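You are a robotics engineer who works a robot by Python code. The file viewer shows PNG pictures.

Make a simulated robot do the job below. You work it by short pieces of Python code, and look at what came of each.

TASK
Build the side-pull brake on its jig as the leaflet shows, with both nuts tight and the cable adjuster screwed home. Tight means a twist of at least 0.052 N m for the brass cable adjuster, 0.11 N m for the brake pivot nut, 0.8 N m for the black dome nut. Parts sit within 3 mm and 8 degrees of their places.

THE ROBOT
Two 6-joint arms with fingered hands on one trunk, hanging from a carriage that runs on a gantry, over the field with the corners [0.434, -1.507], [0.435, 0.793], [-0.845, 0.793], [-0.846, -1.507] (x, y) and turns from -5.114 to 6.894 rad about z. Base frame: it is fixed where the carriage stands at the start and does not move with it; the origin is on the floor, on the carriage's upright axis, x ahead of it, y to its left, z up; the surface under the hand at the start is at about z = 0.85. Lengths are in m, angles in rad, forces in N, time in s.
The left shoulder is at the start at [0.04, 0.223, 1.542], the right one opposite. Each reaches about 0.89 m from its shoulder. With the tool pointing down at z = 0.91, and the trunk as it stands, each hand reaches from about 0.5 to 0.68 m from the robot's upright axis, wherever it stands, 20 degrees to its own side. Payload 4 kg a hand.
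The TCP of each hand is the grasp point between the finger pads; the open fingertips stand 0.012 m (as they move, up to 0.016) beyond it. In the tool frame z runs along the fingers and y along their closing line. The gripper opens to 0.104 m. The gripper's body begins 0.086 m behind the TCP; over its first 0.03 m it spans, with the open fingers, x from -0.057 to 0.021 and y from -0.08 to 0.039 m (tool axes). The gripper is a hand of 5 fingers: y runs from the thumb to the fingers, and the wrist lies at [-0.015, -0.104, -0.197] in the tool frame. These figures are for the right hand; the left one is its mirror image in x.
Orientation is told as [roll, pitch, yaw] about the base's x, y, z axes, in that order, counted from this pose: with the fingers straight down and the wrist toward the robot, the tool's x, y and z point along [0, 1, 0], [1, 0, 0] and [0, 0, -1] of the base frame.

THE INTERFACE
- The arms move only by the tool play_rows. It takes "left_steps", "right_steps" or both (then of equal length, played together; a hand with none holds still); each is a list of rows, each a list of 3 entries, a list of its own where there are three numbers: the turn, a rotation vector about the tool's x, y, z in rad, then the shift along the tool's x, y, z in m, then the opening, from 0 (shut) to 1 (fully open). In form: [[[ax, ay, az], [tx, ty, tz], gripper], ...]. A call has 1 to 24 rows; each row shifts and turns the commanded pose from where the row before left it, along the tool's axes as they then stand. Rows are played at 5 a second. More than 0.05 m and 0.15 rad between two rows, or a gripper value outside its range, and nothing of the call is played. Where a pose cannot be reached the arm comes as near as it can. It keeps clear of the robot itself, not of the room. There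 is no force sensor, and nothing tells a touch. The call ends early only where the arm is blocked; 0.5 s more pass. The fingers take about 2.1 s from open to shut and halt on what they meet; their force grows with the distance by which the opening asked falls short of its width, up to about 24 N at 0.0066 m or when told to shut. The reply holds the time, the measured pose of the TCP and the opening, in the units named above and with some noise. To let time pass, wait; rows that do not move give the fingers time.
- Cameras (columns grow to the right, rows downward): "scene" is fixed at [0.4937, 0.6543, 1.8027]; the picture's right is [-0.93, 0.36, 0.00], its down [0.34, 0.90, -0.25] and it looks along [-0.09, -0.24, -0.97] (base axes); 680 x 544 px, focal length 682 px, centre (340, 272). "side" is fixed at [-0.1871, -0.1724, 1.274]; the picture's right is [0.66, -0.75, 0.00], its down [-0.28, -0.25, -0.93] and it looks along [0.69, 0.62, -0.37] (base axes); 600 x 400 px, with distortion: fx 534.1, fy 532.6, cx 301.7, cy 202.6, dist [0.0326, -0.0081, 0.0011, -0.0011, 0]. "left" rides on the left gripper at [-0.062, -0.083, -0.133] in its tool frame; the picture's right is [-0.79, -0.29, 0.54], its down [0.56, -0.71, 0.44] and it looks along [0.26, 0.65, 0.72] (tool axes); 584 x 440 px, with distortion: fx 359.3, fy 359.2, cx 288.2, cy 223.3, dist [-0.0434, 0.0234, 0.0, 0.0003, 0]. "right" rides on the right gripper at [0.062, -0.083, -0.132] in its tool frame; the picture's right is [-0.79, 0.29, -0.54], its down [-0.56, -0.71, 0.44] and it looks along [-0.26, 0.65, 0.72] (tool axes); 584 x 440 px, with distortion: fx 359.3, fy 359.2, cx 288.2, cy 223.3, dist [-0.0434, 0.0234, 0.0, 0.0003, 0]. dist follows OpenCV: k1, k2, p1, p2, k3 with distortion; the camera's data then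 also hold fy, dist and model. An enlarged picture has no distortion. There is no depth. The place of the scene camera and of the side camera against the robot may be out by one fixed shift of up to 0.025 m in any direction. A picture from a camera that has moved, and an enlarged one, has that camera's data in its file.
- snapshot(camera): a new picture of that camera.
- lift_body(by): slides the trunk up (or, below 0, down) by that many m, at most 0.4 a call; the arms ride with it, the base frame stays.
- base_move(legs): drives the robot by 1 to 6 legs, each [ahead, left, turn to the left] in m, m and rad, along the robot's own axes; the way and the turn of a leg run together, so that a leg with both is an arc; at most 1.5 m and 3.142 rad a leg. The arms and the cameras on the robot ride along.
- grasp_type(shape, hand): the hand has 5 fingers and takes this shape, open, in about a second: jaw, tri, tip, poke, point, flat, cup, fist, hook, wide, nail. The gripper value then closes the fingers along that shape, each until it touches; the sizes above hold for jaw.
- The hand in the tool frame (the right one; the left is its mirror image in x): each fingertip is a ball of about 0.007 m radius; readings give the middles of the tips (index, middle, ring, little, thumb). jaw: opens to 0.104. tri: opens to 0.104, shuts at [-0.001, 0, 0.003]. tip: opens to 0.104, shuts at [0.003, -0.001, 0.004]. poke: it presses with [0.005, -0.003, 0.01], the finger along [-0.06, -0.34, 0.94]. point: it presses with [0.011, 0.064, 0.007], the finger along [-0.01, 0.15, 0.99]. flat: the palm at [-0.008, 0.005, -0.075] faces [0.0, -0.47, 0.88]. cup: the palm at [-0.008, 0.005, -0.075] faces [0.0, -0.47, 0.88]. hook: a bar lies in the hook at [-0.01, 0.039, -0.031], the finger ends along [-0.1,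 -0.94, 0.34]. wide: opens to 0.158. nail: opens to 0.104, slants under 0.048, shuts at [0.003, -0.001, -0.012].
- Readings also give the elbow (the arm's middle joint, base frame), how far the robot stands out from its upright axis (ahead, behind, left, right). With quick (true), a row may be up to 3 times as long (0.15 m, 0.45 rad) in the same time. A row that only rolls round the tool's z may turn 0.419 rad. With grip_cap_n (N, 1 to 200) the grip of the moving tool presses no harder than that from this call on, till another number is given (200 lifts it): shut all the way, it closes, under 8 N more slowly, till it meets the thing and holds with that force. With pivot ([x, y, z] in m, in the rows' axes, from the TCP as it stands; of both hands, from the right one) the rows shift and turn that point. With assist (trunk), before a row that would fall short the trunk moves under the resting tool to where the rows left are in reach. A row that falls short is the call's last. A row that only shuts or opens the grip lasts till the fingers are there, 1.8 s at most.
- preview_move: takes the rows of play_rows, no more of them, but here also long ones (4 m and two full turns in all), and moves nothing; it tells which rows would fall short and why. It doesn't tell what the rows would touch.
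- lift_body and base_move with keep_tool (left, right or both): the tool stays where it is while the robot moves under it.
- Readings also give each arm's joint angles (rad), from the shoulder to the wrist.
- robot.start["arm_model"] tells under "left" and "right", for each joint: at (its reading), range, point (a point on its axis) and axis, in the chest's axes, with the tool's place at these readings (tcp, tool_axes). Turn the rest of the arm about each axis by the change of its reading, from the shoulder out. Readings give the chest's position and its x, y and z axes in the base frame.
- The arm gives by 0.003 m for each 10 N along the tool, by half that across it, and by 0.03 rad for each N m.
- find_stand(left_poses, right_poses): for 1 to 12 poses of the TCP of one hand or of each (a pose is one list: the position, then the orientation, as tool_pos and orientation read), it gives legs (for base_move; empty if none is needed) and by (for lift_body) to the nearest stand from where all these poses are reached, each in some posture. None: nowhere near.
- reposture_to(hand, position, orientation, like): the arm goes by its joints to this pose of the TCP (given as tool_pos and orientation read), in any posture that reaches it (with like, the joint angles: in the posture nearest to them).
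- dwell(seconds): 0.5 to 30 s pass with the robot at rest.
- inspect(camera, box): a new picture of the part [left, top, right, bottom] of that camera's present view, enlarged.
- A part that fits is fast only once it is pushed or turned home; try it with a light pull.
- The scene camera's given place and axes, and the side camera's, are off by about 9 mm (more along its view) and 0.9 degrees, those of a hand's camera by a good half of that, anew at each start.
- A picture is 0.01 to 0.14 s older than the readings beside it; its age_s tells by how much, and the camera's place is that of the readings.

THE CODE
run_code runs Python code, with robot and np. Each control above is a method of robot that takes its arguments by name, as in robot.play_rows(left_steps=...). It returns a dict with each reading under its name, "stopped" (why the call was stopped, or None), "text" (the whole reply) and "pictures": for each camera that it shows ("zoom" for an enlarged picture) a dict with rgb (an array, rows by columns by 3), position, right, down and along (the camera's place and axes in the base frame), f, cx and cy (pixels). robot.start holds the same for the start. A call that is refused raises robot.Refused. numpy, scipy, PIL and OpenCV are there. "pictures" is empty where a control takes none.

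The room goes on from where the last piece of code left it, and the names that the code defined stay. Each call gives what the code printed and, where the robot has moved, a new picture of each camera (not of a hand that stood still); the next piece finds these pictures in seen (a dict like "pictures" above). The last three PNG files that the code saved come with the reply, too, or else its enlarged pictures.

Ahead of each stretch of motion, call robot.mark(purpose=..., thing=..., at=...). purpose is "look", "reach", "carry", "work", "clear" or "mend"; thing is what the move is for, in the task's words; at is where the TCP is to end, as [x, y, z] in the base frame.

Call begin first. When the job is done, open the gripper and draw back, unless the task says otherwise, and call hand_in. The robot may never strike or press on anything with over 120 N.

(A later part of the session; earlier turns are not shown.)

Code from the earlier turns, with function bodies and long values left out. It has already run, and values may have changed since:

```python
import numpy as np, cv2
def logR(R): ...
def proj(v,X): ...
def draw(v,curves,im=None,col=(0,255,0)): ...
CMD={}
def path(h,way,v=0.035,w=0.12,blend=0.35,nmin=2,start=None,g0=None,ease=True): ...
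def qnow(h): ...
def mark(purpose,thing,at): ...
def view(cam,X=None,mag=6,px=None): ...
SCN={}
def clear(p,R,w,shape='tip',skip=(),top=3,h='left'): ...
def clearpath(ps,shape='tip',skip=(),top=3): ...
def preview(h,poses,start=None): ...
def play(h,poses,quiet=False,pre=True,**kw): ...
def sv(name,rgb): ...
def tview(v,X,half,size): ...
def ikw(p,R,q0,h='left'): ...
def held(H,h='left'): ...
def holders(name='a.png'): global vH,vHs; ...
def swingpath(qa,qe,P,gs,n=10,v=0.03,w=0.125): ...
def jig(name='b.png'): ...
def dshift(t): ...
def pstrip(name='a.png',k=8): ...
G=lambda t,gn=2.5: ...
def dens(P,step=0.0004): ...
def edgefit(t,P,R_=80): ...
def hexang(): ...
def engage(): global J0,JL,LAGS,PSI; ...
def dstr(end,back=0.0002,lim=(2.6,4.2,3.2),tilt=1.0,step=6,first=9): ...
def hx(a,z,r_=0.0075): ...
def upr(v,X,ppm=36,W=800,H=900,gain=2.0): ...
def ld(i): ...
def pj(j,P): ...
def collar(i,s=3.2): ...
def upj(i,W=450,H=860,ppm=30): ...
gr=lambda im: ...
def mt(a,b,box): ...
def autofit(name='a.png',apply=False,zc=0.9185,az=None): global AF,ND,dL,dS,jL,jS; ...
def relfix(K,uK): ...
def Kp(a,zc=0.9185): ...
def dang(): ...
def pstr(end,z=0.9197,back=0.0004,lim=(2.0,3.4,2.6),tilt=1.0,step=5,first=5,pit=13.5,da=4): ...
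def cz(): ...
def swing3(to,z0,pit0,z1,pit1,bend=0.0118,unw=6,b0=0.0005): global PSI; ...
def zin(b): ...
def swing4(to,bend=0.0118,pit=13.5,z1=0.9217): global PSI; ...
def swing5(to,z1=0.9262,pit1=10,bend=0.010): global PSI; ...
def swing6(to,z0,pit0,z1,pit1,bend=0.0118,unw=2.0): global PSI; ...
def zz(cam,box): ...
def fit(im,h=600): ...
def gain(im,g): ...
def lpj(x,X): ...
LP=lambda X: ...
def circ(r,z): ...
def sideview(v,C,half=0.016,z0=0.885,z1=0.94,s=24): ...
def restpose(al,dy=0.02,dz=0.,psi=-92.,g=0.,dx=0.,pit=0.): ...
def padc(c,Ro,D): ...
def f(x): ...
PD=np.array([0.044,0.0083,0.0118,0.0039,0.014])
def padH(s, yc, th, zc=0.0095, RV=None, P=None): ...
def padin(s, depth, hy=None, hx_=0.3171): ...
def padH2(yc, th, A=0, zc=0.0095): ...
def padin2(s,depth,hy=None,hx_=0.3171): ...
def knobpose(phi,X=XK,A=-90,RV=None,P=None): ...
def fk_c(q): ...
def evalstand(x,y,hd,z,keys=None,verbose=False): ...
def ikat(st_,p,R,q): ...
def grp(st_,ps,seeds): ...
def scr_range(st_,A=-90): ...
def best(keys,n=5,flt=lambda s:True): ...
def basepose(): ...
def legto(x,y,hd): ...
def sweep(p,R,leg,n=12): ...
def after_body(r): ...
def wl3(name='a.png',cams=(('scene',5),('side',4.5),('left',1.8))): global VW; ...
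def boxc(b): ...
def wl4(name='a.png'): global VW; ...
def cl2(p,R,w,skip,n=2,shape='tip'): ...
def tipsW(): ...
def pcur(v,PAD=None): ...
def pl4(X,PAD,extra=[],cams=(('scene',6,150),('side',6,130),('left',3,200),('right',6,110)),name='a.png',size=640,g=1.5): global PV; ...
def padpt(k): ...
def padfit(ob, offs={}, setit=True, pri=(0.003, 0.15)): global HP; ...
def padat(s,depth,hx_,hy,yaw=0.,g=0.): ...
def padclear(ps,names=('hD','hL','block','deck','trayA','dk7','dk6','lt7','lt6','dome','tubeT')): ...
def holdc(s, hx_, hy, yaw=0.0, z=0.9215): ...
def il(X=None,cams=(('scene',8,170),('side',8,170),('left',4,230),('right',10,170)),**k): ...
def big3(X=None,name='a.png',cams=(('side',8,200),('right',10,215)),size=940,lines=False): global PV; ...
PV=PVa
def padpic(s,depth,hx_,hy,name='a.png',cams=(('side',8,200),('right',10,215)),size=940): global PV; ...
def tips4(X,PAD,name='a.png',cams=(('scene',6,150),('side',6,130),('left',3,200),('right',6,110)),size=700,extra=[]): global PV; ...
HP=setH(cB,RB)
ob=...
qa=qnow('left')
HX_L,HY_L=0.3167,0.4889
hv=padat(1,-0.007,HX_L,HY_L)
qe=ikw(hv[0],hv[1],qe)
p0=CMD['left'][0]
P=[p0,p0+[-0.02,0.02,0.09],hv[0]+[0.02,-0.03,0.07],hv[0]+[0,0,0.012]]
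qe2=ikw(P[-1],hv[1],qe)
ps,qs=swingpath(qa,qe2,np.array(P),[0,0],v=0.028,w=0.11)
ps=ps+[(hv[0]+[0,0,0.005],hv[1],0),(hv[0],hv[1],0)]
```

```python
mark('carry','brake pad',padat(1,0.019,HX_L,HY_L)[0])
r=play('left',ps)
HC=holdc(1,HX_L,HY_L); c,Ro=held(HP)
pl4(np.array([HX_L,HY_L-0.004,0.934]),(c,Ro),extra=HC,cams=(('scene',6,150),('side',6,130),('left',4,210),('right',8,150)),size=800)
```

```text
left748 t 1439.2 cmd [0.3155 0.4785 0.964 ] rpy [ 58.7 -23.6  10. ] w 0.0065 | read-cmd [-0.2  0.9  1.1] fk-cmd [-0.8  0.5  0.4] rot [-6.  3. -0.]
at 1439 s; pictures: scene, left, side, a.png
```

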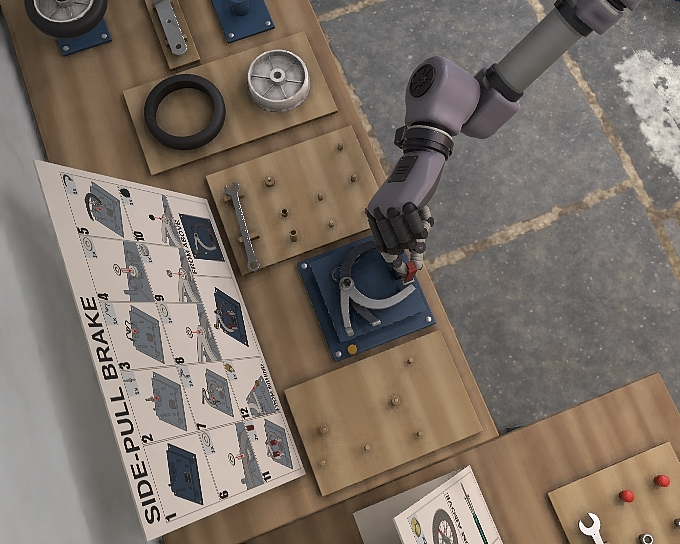

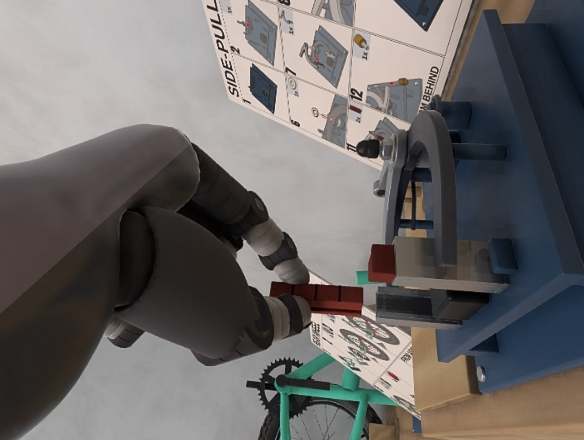

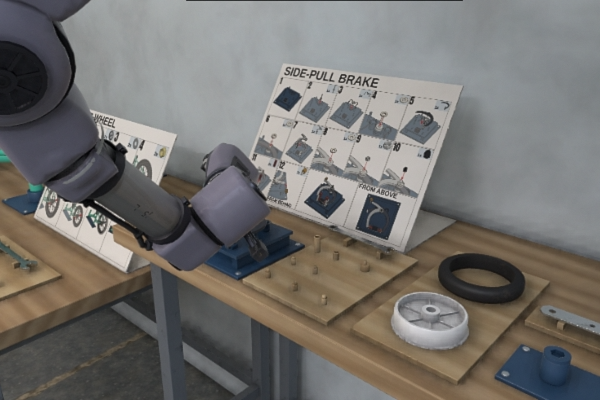

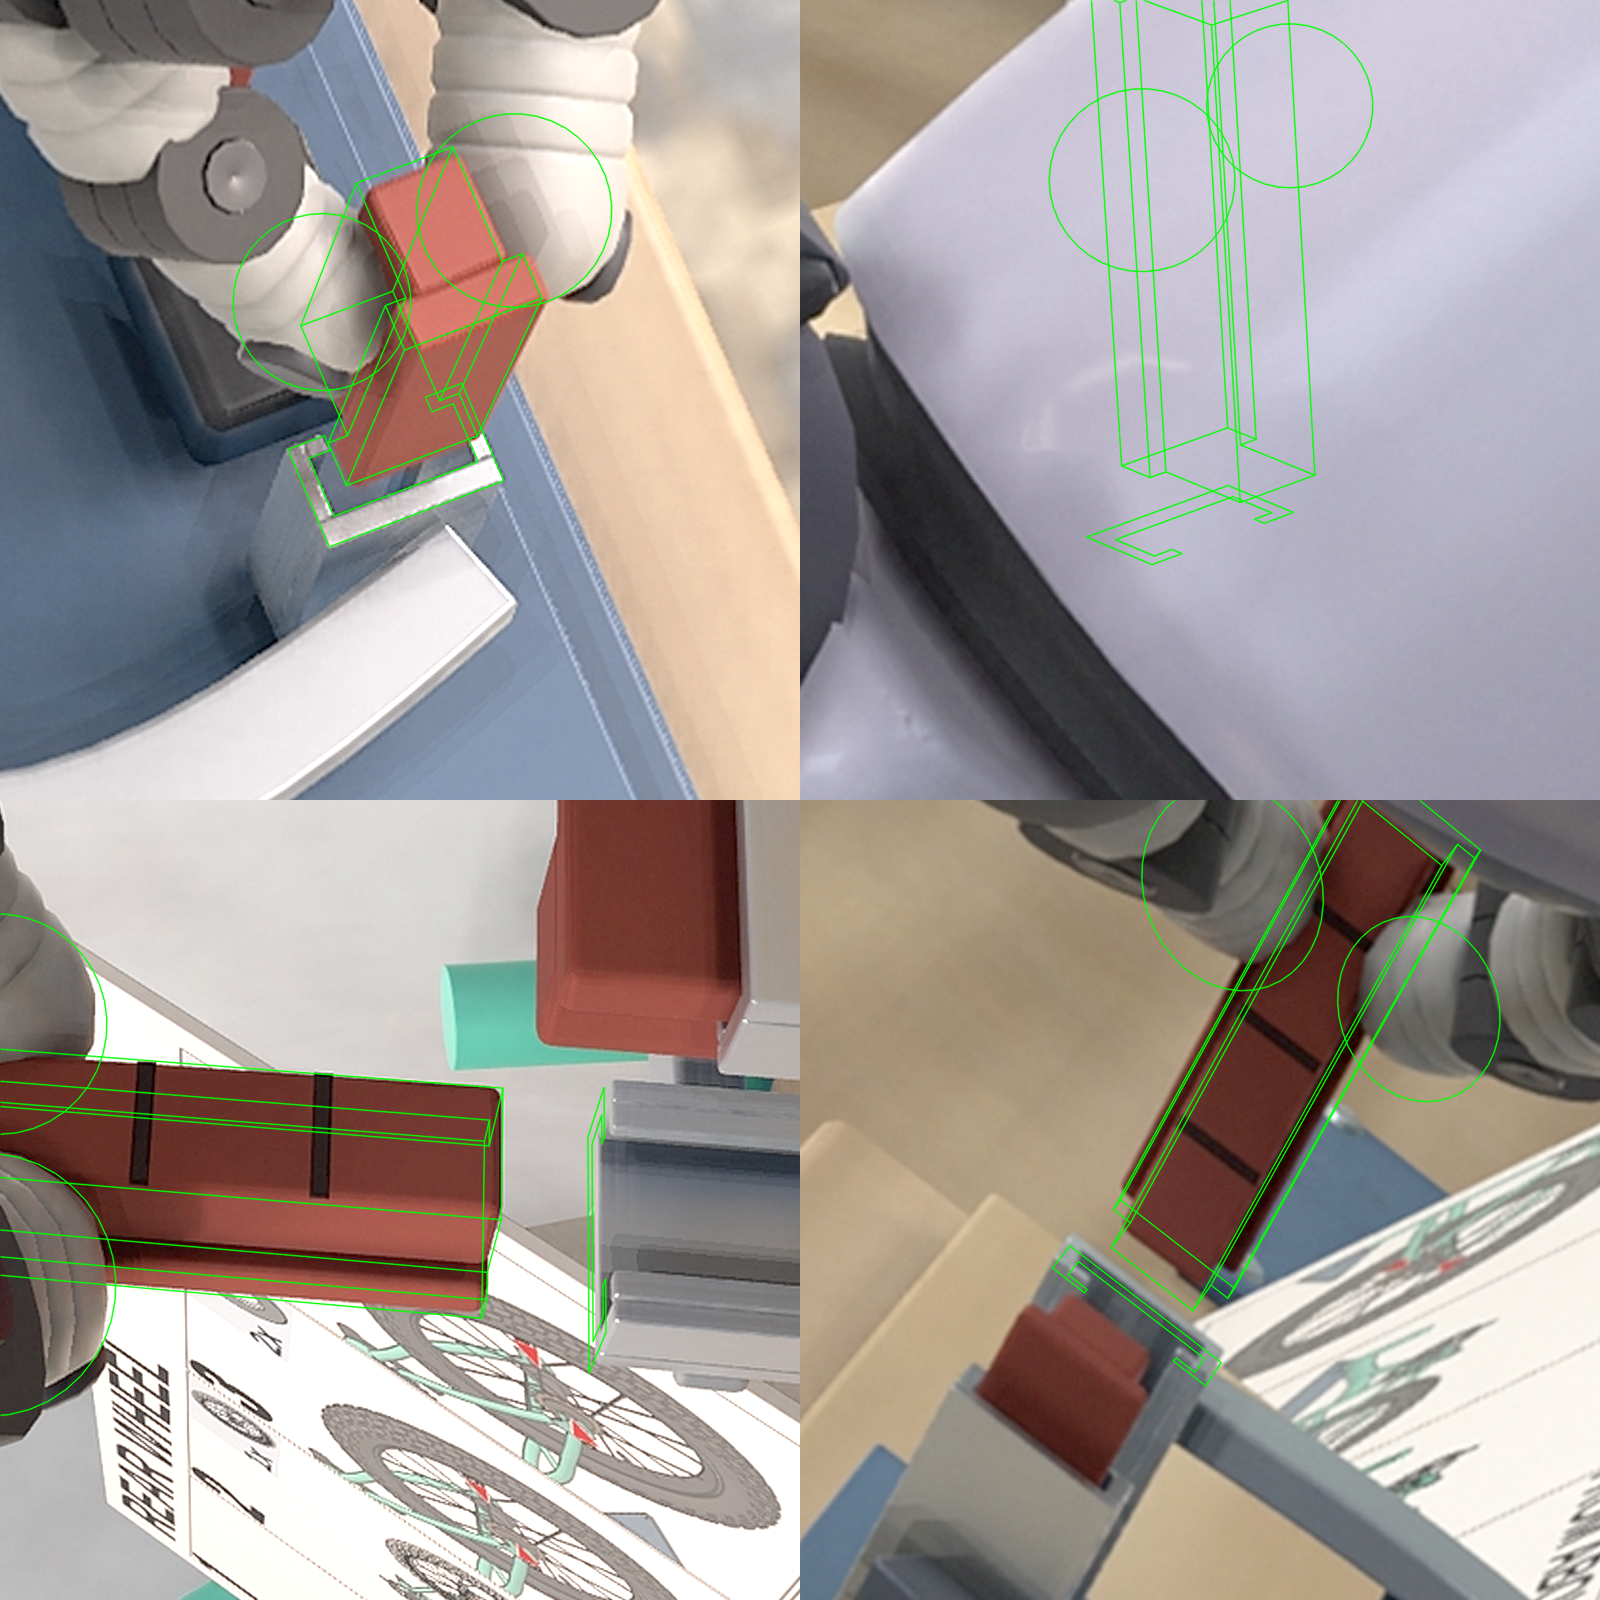

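```python
ps=path('left',[padat(1,0.0,HX_L+0.0002,HY_L-0.0002)],v=0.005)
r=play('left',ps); c,Ro=held(HP)
pl4(np.array([HX_L,HY_L-0.004,0.926]),(c,Ro),extra=HC,cams=(('scene',8,150),('left',5,200),('right',10,150)),size=660)
ims=[G(PV[k],1.5) for k in ('scene','left','right')]; sv('b.png',np.hstack([draw(i,[]) for i in ims]))
```

```text
left749 t 1440.4 cmd [0.3157 0.4783 0.957 ] rpy [ 59.  -23.8   9.7] w 0.0066 | read-cmd [-0.4  0.5  0.1] fk-cmd [-0.6  0.1 -0.1] rot [ 0.  1. -3.] 
scaled a.png 0.9595959595959596
scaled b.png 0.9595959595959596
at 1440 s; pictures: scene, left, side, a.png, b.png
```

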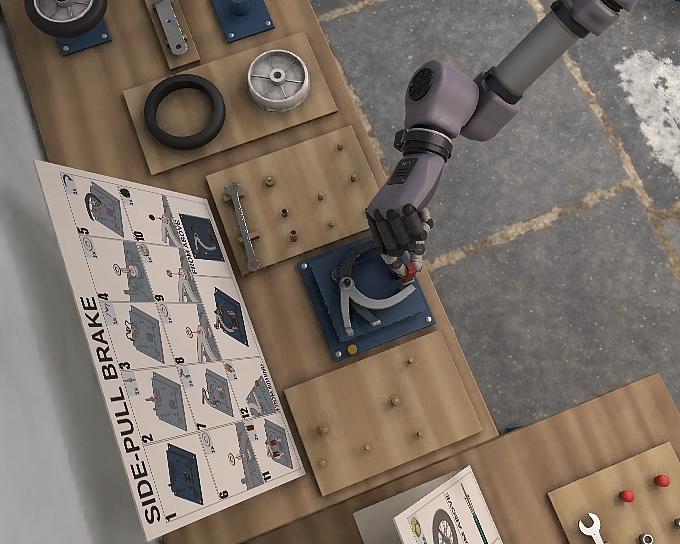

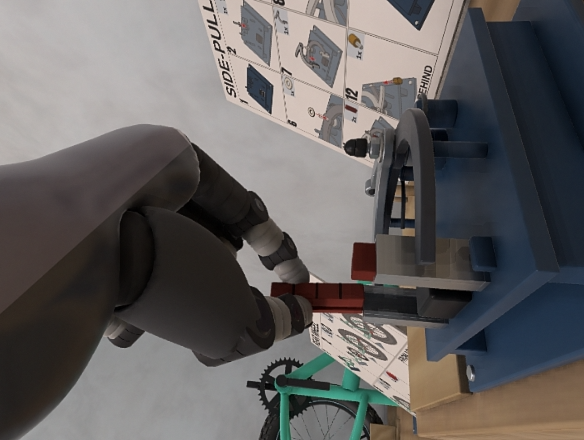

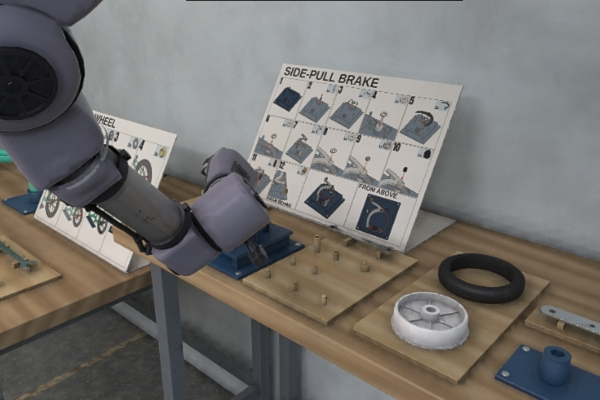

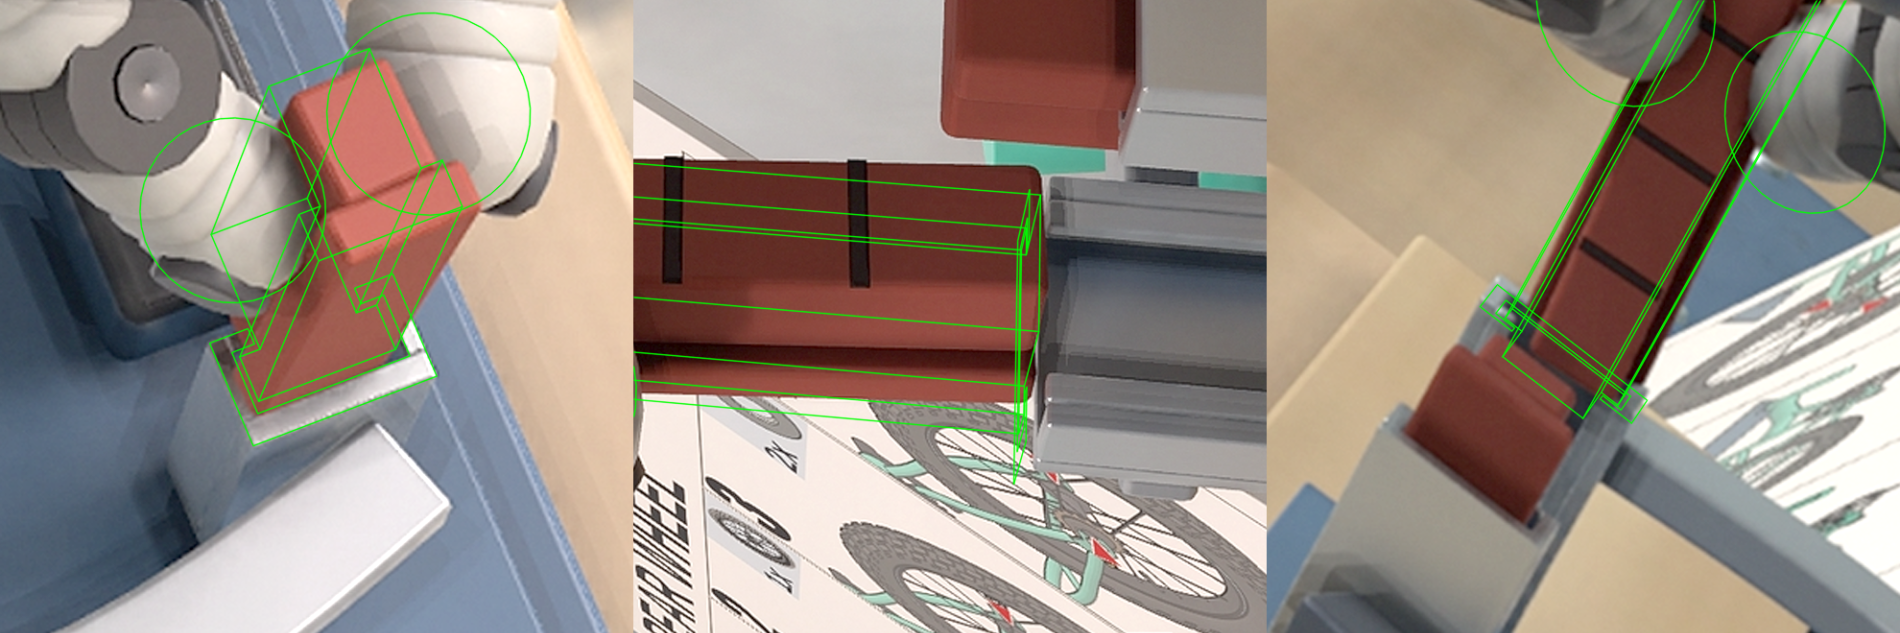

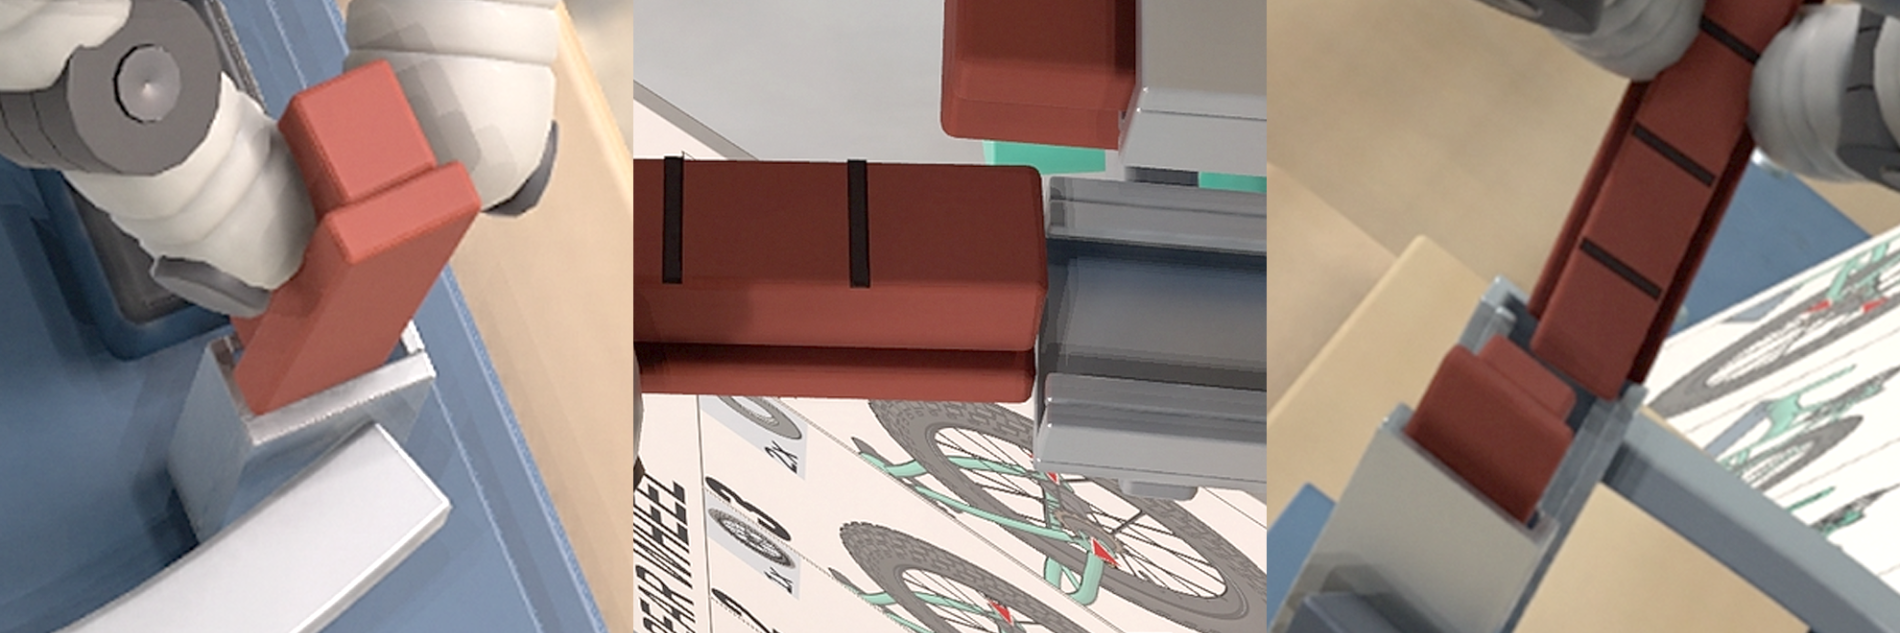

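```python
def big2(X,cams=(('scene',8,170),('left',4,230)),name='a.png',size=940,lines=False,g=1.5):
    global PV
    c,Ro=held(HP); ims=[]
    for cm,m,h_ in cams:
        t=tview(view(cm,X,m),X,h_,size); PV[cm]=t; ims.append(draw(G(t,g),padc(c,Ro,PD)+HC if lines else []))
    sv(name,np.hstack(ims))
PV={}
X=np.array([HX_L,HY_L-0.004,0.938])
big2(X,name='a.png'); big2(X,cams=(('right',10,215),),name='b.png',g=2.2)
for cm in PV: print(cm,[np.round(proj(PV[cm],P_)) for P_ in HC[0][[0,1,2,3,4,5]]])
```

```text
scene [array([497., 482.]), array([547., 463.]), array([605., 597.]), array([365., 689.]), array([307., 554.]), array([358., 535.])]
left [array([752., 559.]), array([751., 616.]), array([739., 660.]), array([743., 408.]), array([755., 355.]), array([754., 407.])]
right [array([329., 605.]), array([296., 580.]), array([314., 557.]), array([469., 676.]), array([453., 700.]), array([420., 675.])]
at 1440 s; pictures: a.png, b.png
```

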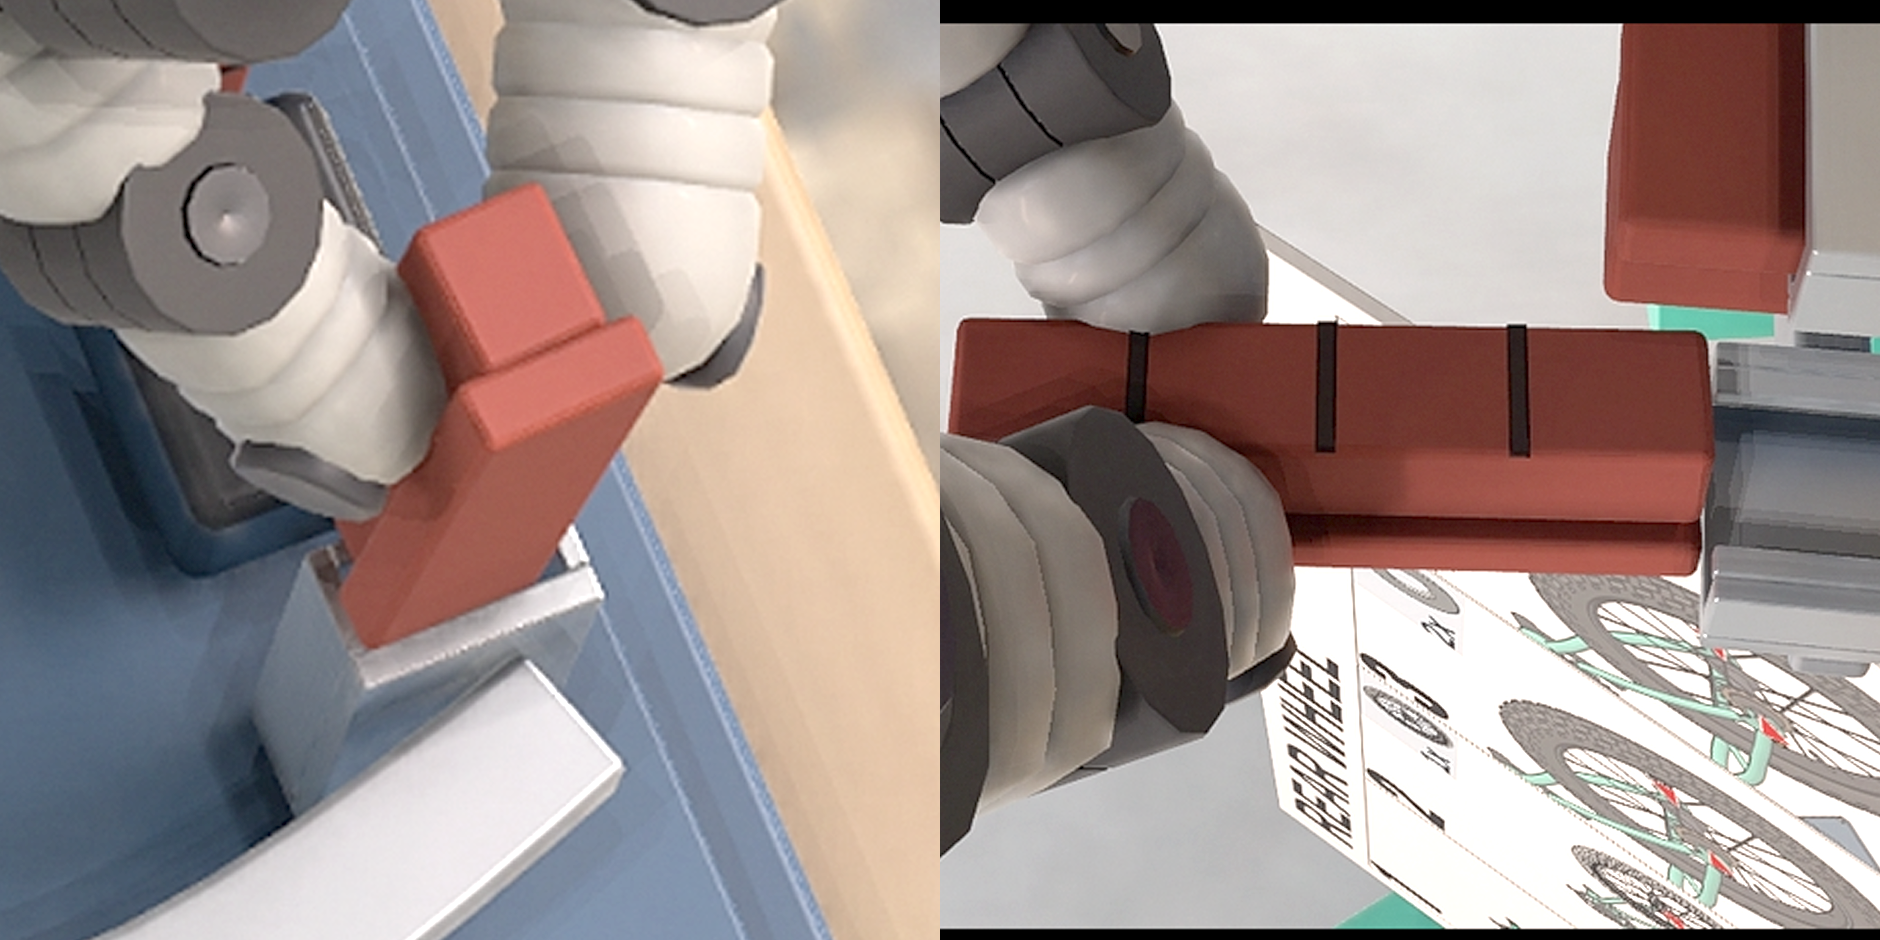

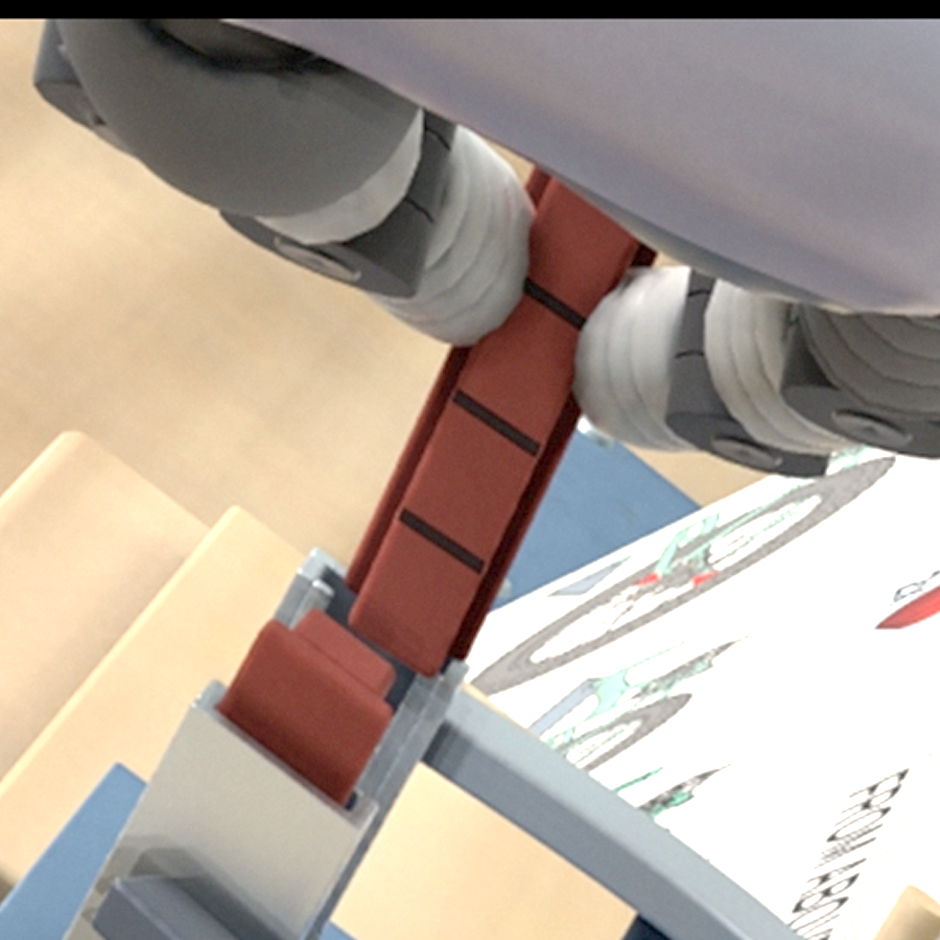

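```python
ob=[('scene',414,232,(1,1,'b')),('scene',541,182,(-1,1,'b')),('scene',493,449,(1,1,'0')),('scene',665,379,(-1,1,'0')),('scene',638,315,(-1,1,'f')),('scene',368,652,(1,-1,'0')),('scene',538,584,(-1,-1,'0')),
('left',18,318,(1,1,'b')),('left',767,331,(1,-1,'b')),('left',774,458,(-1,-1,'b')),('left',757,576,(-1,-1,'0')),
('right',346,622,(-1,-1,'b')),('right',436,678,(1,-1,'b')),('right',344,583,(-1,-1,'f'))]
c,Ro=padfit(ob,offs={'right':(0.5,-11),'left':(22,-13.5),'scene':(0,-0.5)})
print(c,Ro); print('lower end',c+Ro@[0,-0.022,0],'flange corners',[(c+Ro@padpt((sx,-1,k))).round(4) for sx in (1,-1) for k in '0f'])
n=padat(1,0.0,HX_L,HY_L); print((n[0]-CMD['left'][0])*1e3,np.degrees(logR(n[1]@CMD['left'][1].T)))
```

```text
res [ 0.1 -0.1 -0.2 -0.1 -0.1  0.   0.1 -0.2  0.2  0.4  0.1  0.1 -0.  -0.1 -0.1 -0.1 -0.2 -0.1 -0.1  0.1 -0.2 -0.1  0.2  0.3 -0.5  0.1  0.  -0. ] shift [-0.3  1.3  0.8] rot [0.4 3.  3.9] offs {}
[0.3166 0.49   0.9443] [[ 0.9964 -0.0671  0.0518]
 [ 0.0513 -0.0085 -0.9986]
 [ 0.0675  0.9977 -0.0051]]
lower end [0.3181 0.4902 0.9223] flange corners [array([0.3238, 0.4903, 0.9229]), array([0.324 , 0.4868, 0.9229]), array([0.3124, 0.4897, 0.9222]), array([0.3126, 0.4862, 0.9221])]
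[ 0.3313 -1.0099 -0.6593] [-0.3904  3.861  -2.9563]
at 1440 s; pictures: none, as the robot has not moved
```

```python
ps=path('left',[padat(1,-0.0012,HX_L,HY_L-0.0001)],v=0.004,w=0.04)
r=play('left',ps)
X=np.array([HX_L,HY_L-0.004,0.938])
big2(X,name='a.png',lines=True)
```

```text
left750 t 1441.9 cmd [0.316  0.4772 0.9576] rpy [ 59.  -19.9   7. ] w 0.0066 | read-cmd [-0.5  1.1  1.6] fk-cmd [-0.4  1.   1.1] rot [-4.  0.  1.]
at 1442 s; pictures: scene, left, side, a.png
```

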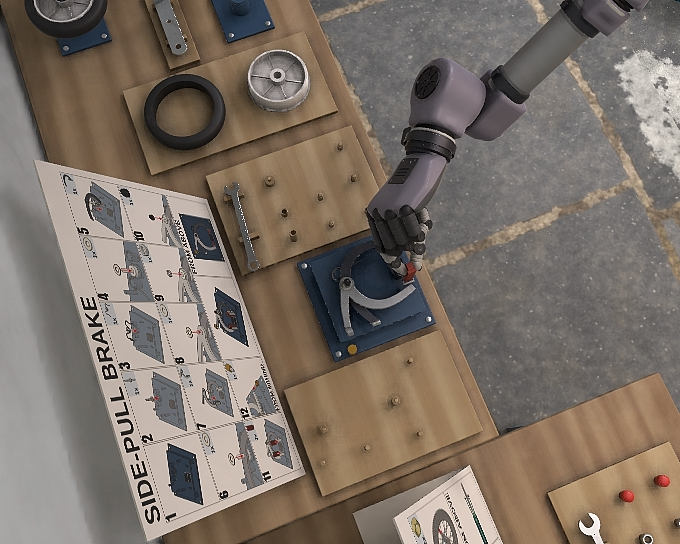

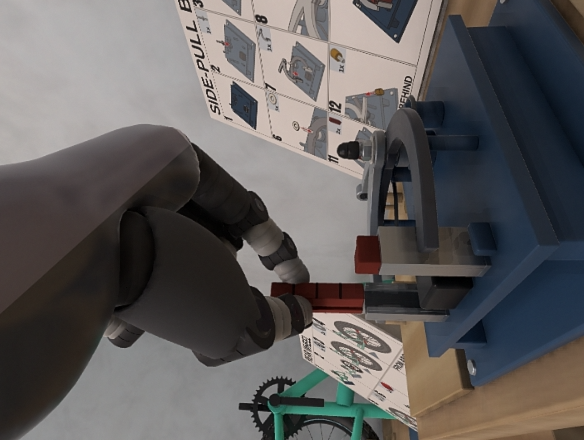

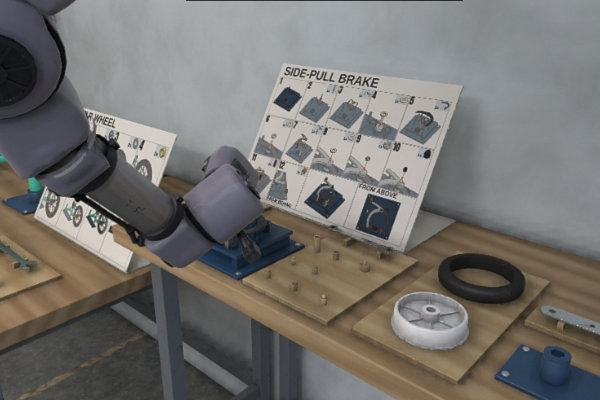

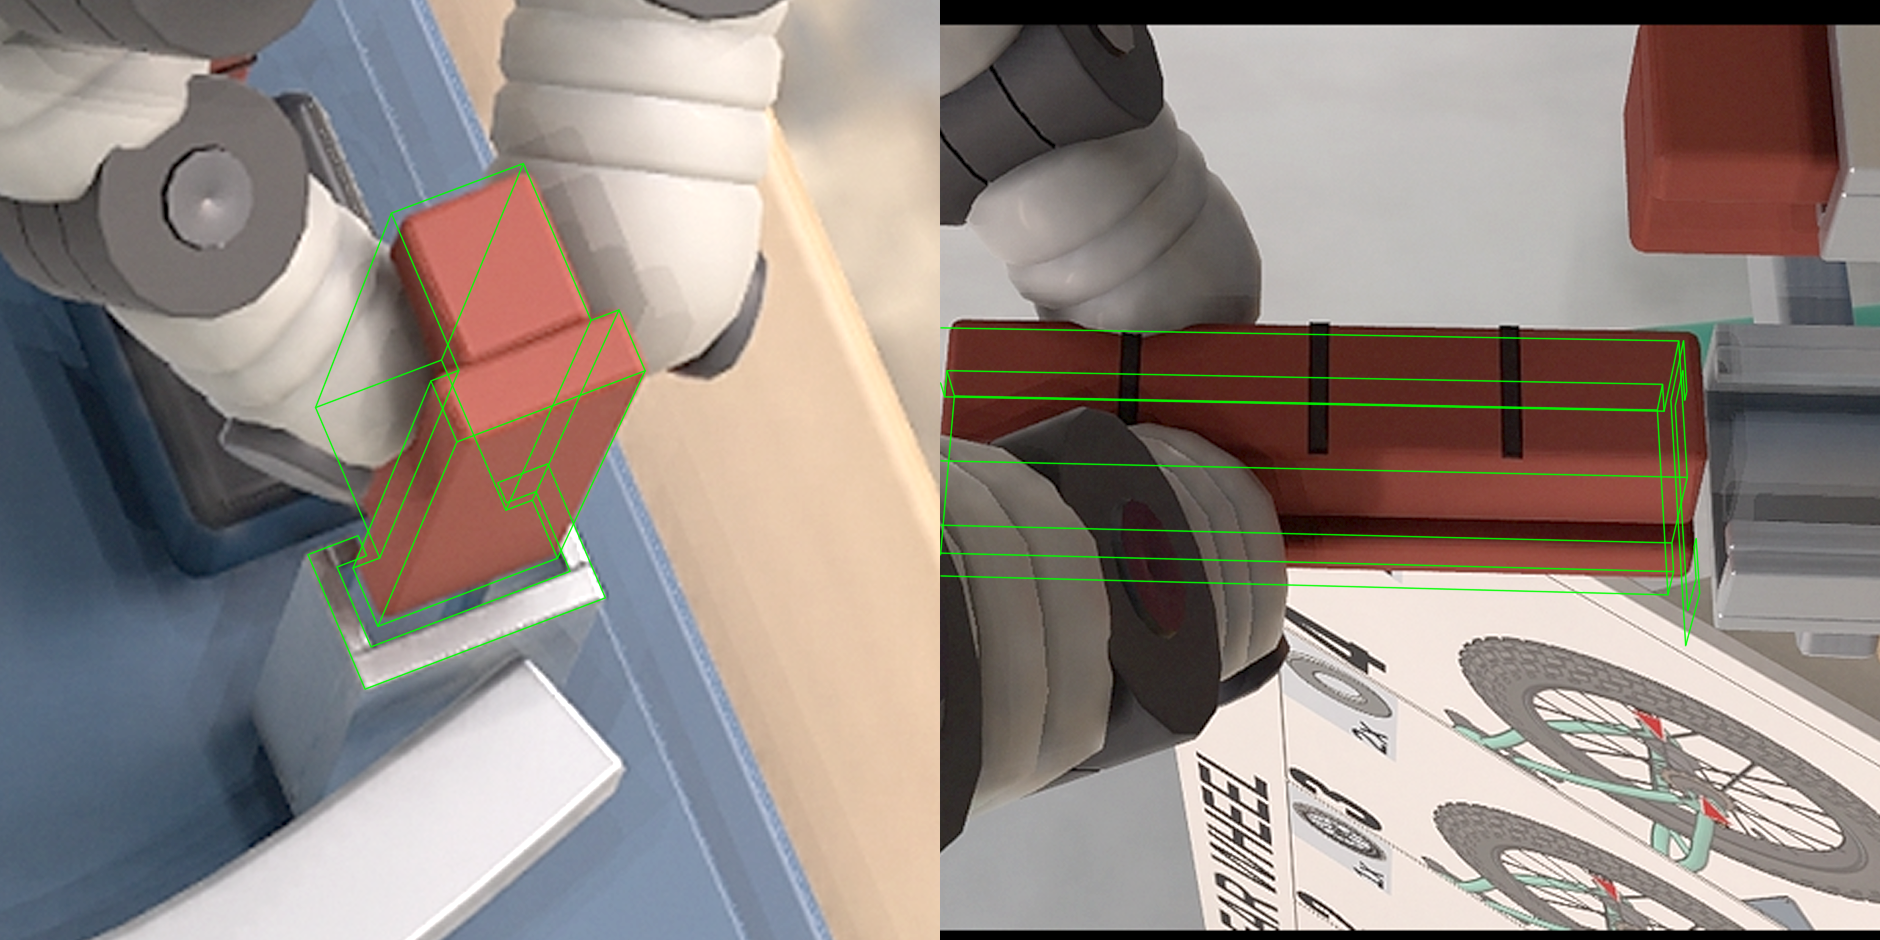

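```python
ps=path('left',[padat(1,0.0,HX_L+0.0003,HY_L),padat(1,0.0045,HX_L+0.0003,HY_L)],v=0.003)
r=play('left',ps)
big2(np.array([HX_L,HY_L-0.004,0.932]),name='a.png',lines=True)
```

```text
left751 t 1442.8 cmd [0.3163 0.4773 0.9519] rpy [ 59.  -19.9   7. ] w 0.0073 | read-cmd [-0.5  0.1  0.7] fk-cmd [-0.4  0.   0.9] rot [-4.  0.  1.]
at 1443 s; pictures: scene, left, side, a.png
```

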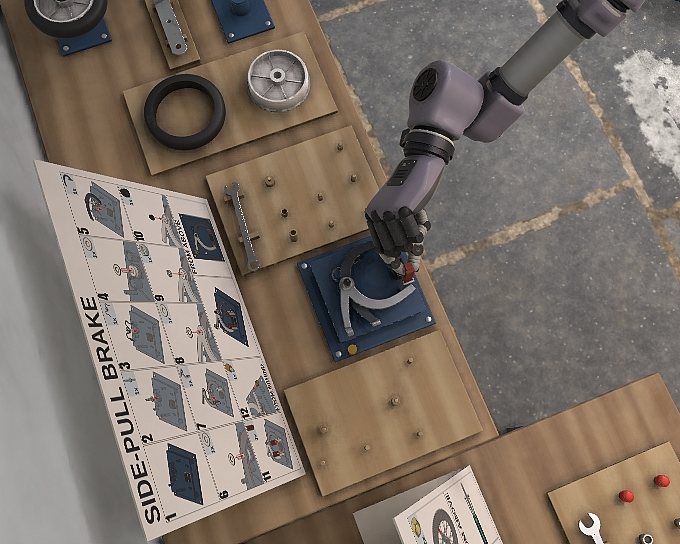

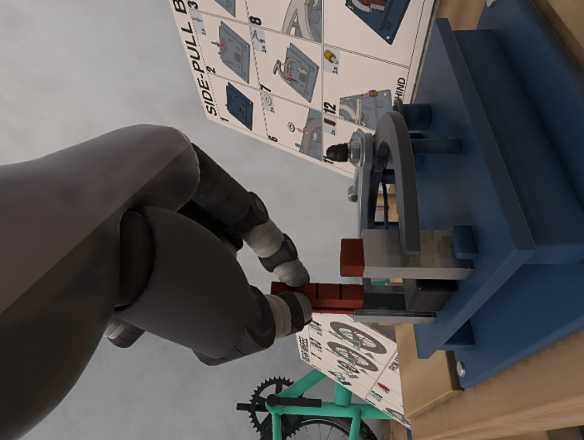

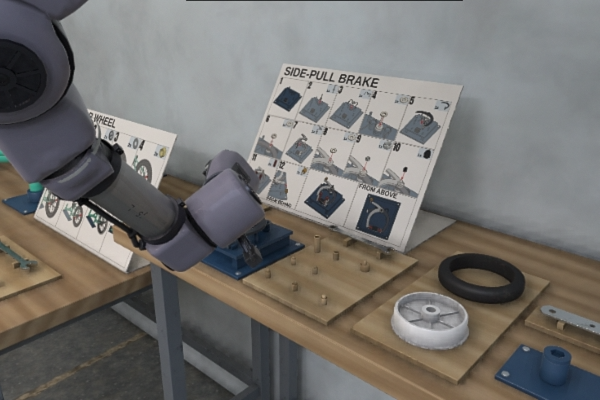

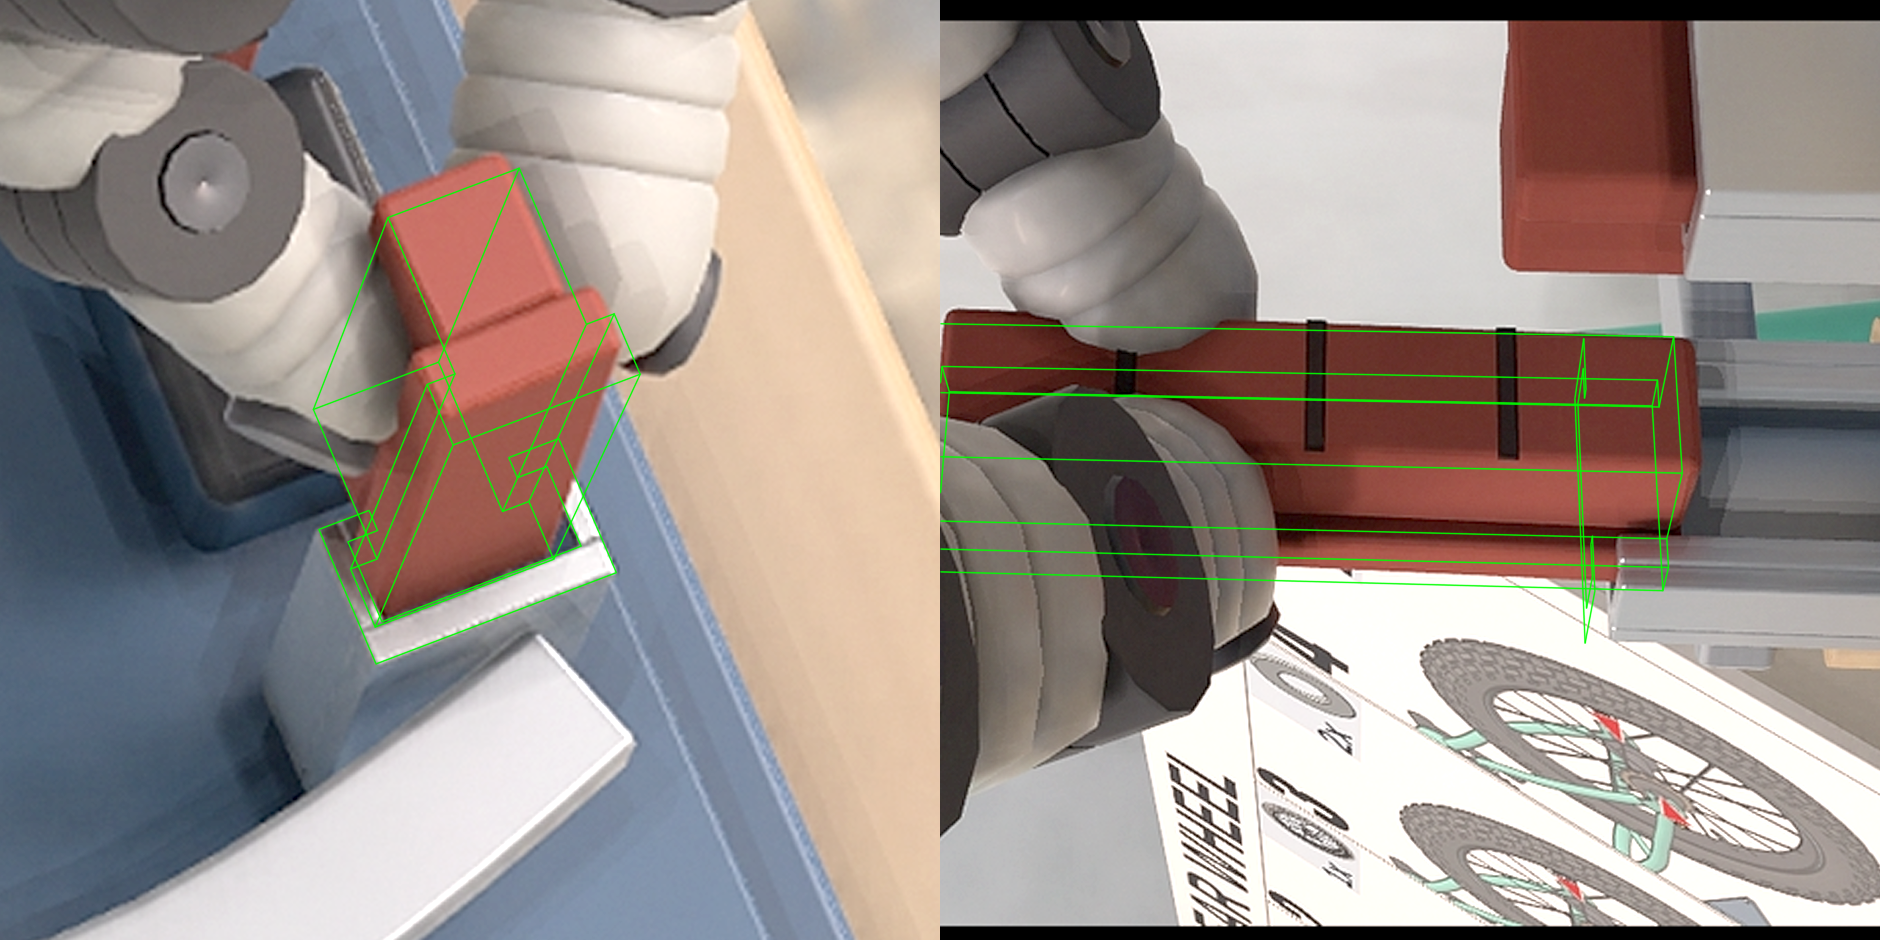

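```python
ps=path('left',[padat(1,0.010,HX_L+0.0002,HY_L+0.0007),padat(1,0.0185,HX_L,HY_L+0.0009)],v=0.005)
r=play('left',ps)
big2(np.array([HX_L,HY_L-0.004,0.925]),name='a.png',lines=True)
```

```text
left752 t 1444.2 cmd [0.316  0.4782 0.9379] rpy [ 59.  -19.9   7. ] w 0.0072 | read-cmd [-0.2  0.1  0.5] fk-cmd [ 0.3 -0.7  0.9] rot [-4.  0.  1.]
at 1444 s; pictures: scene, left, side, a.png
```

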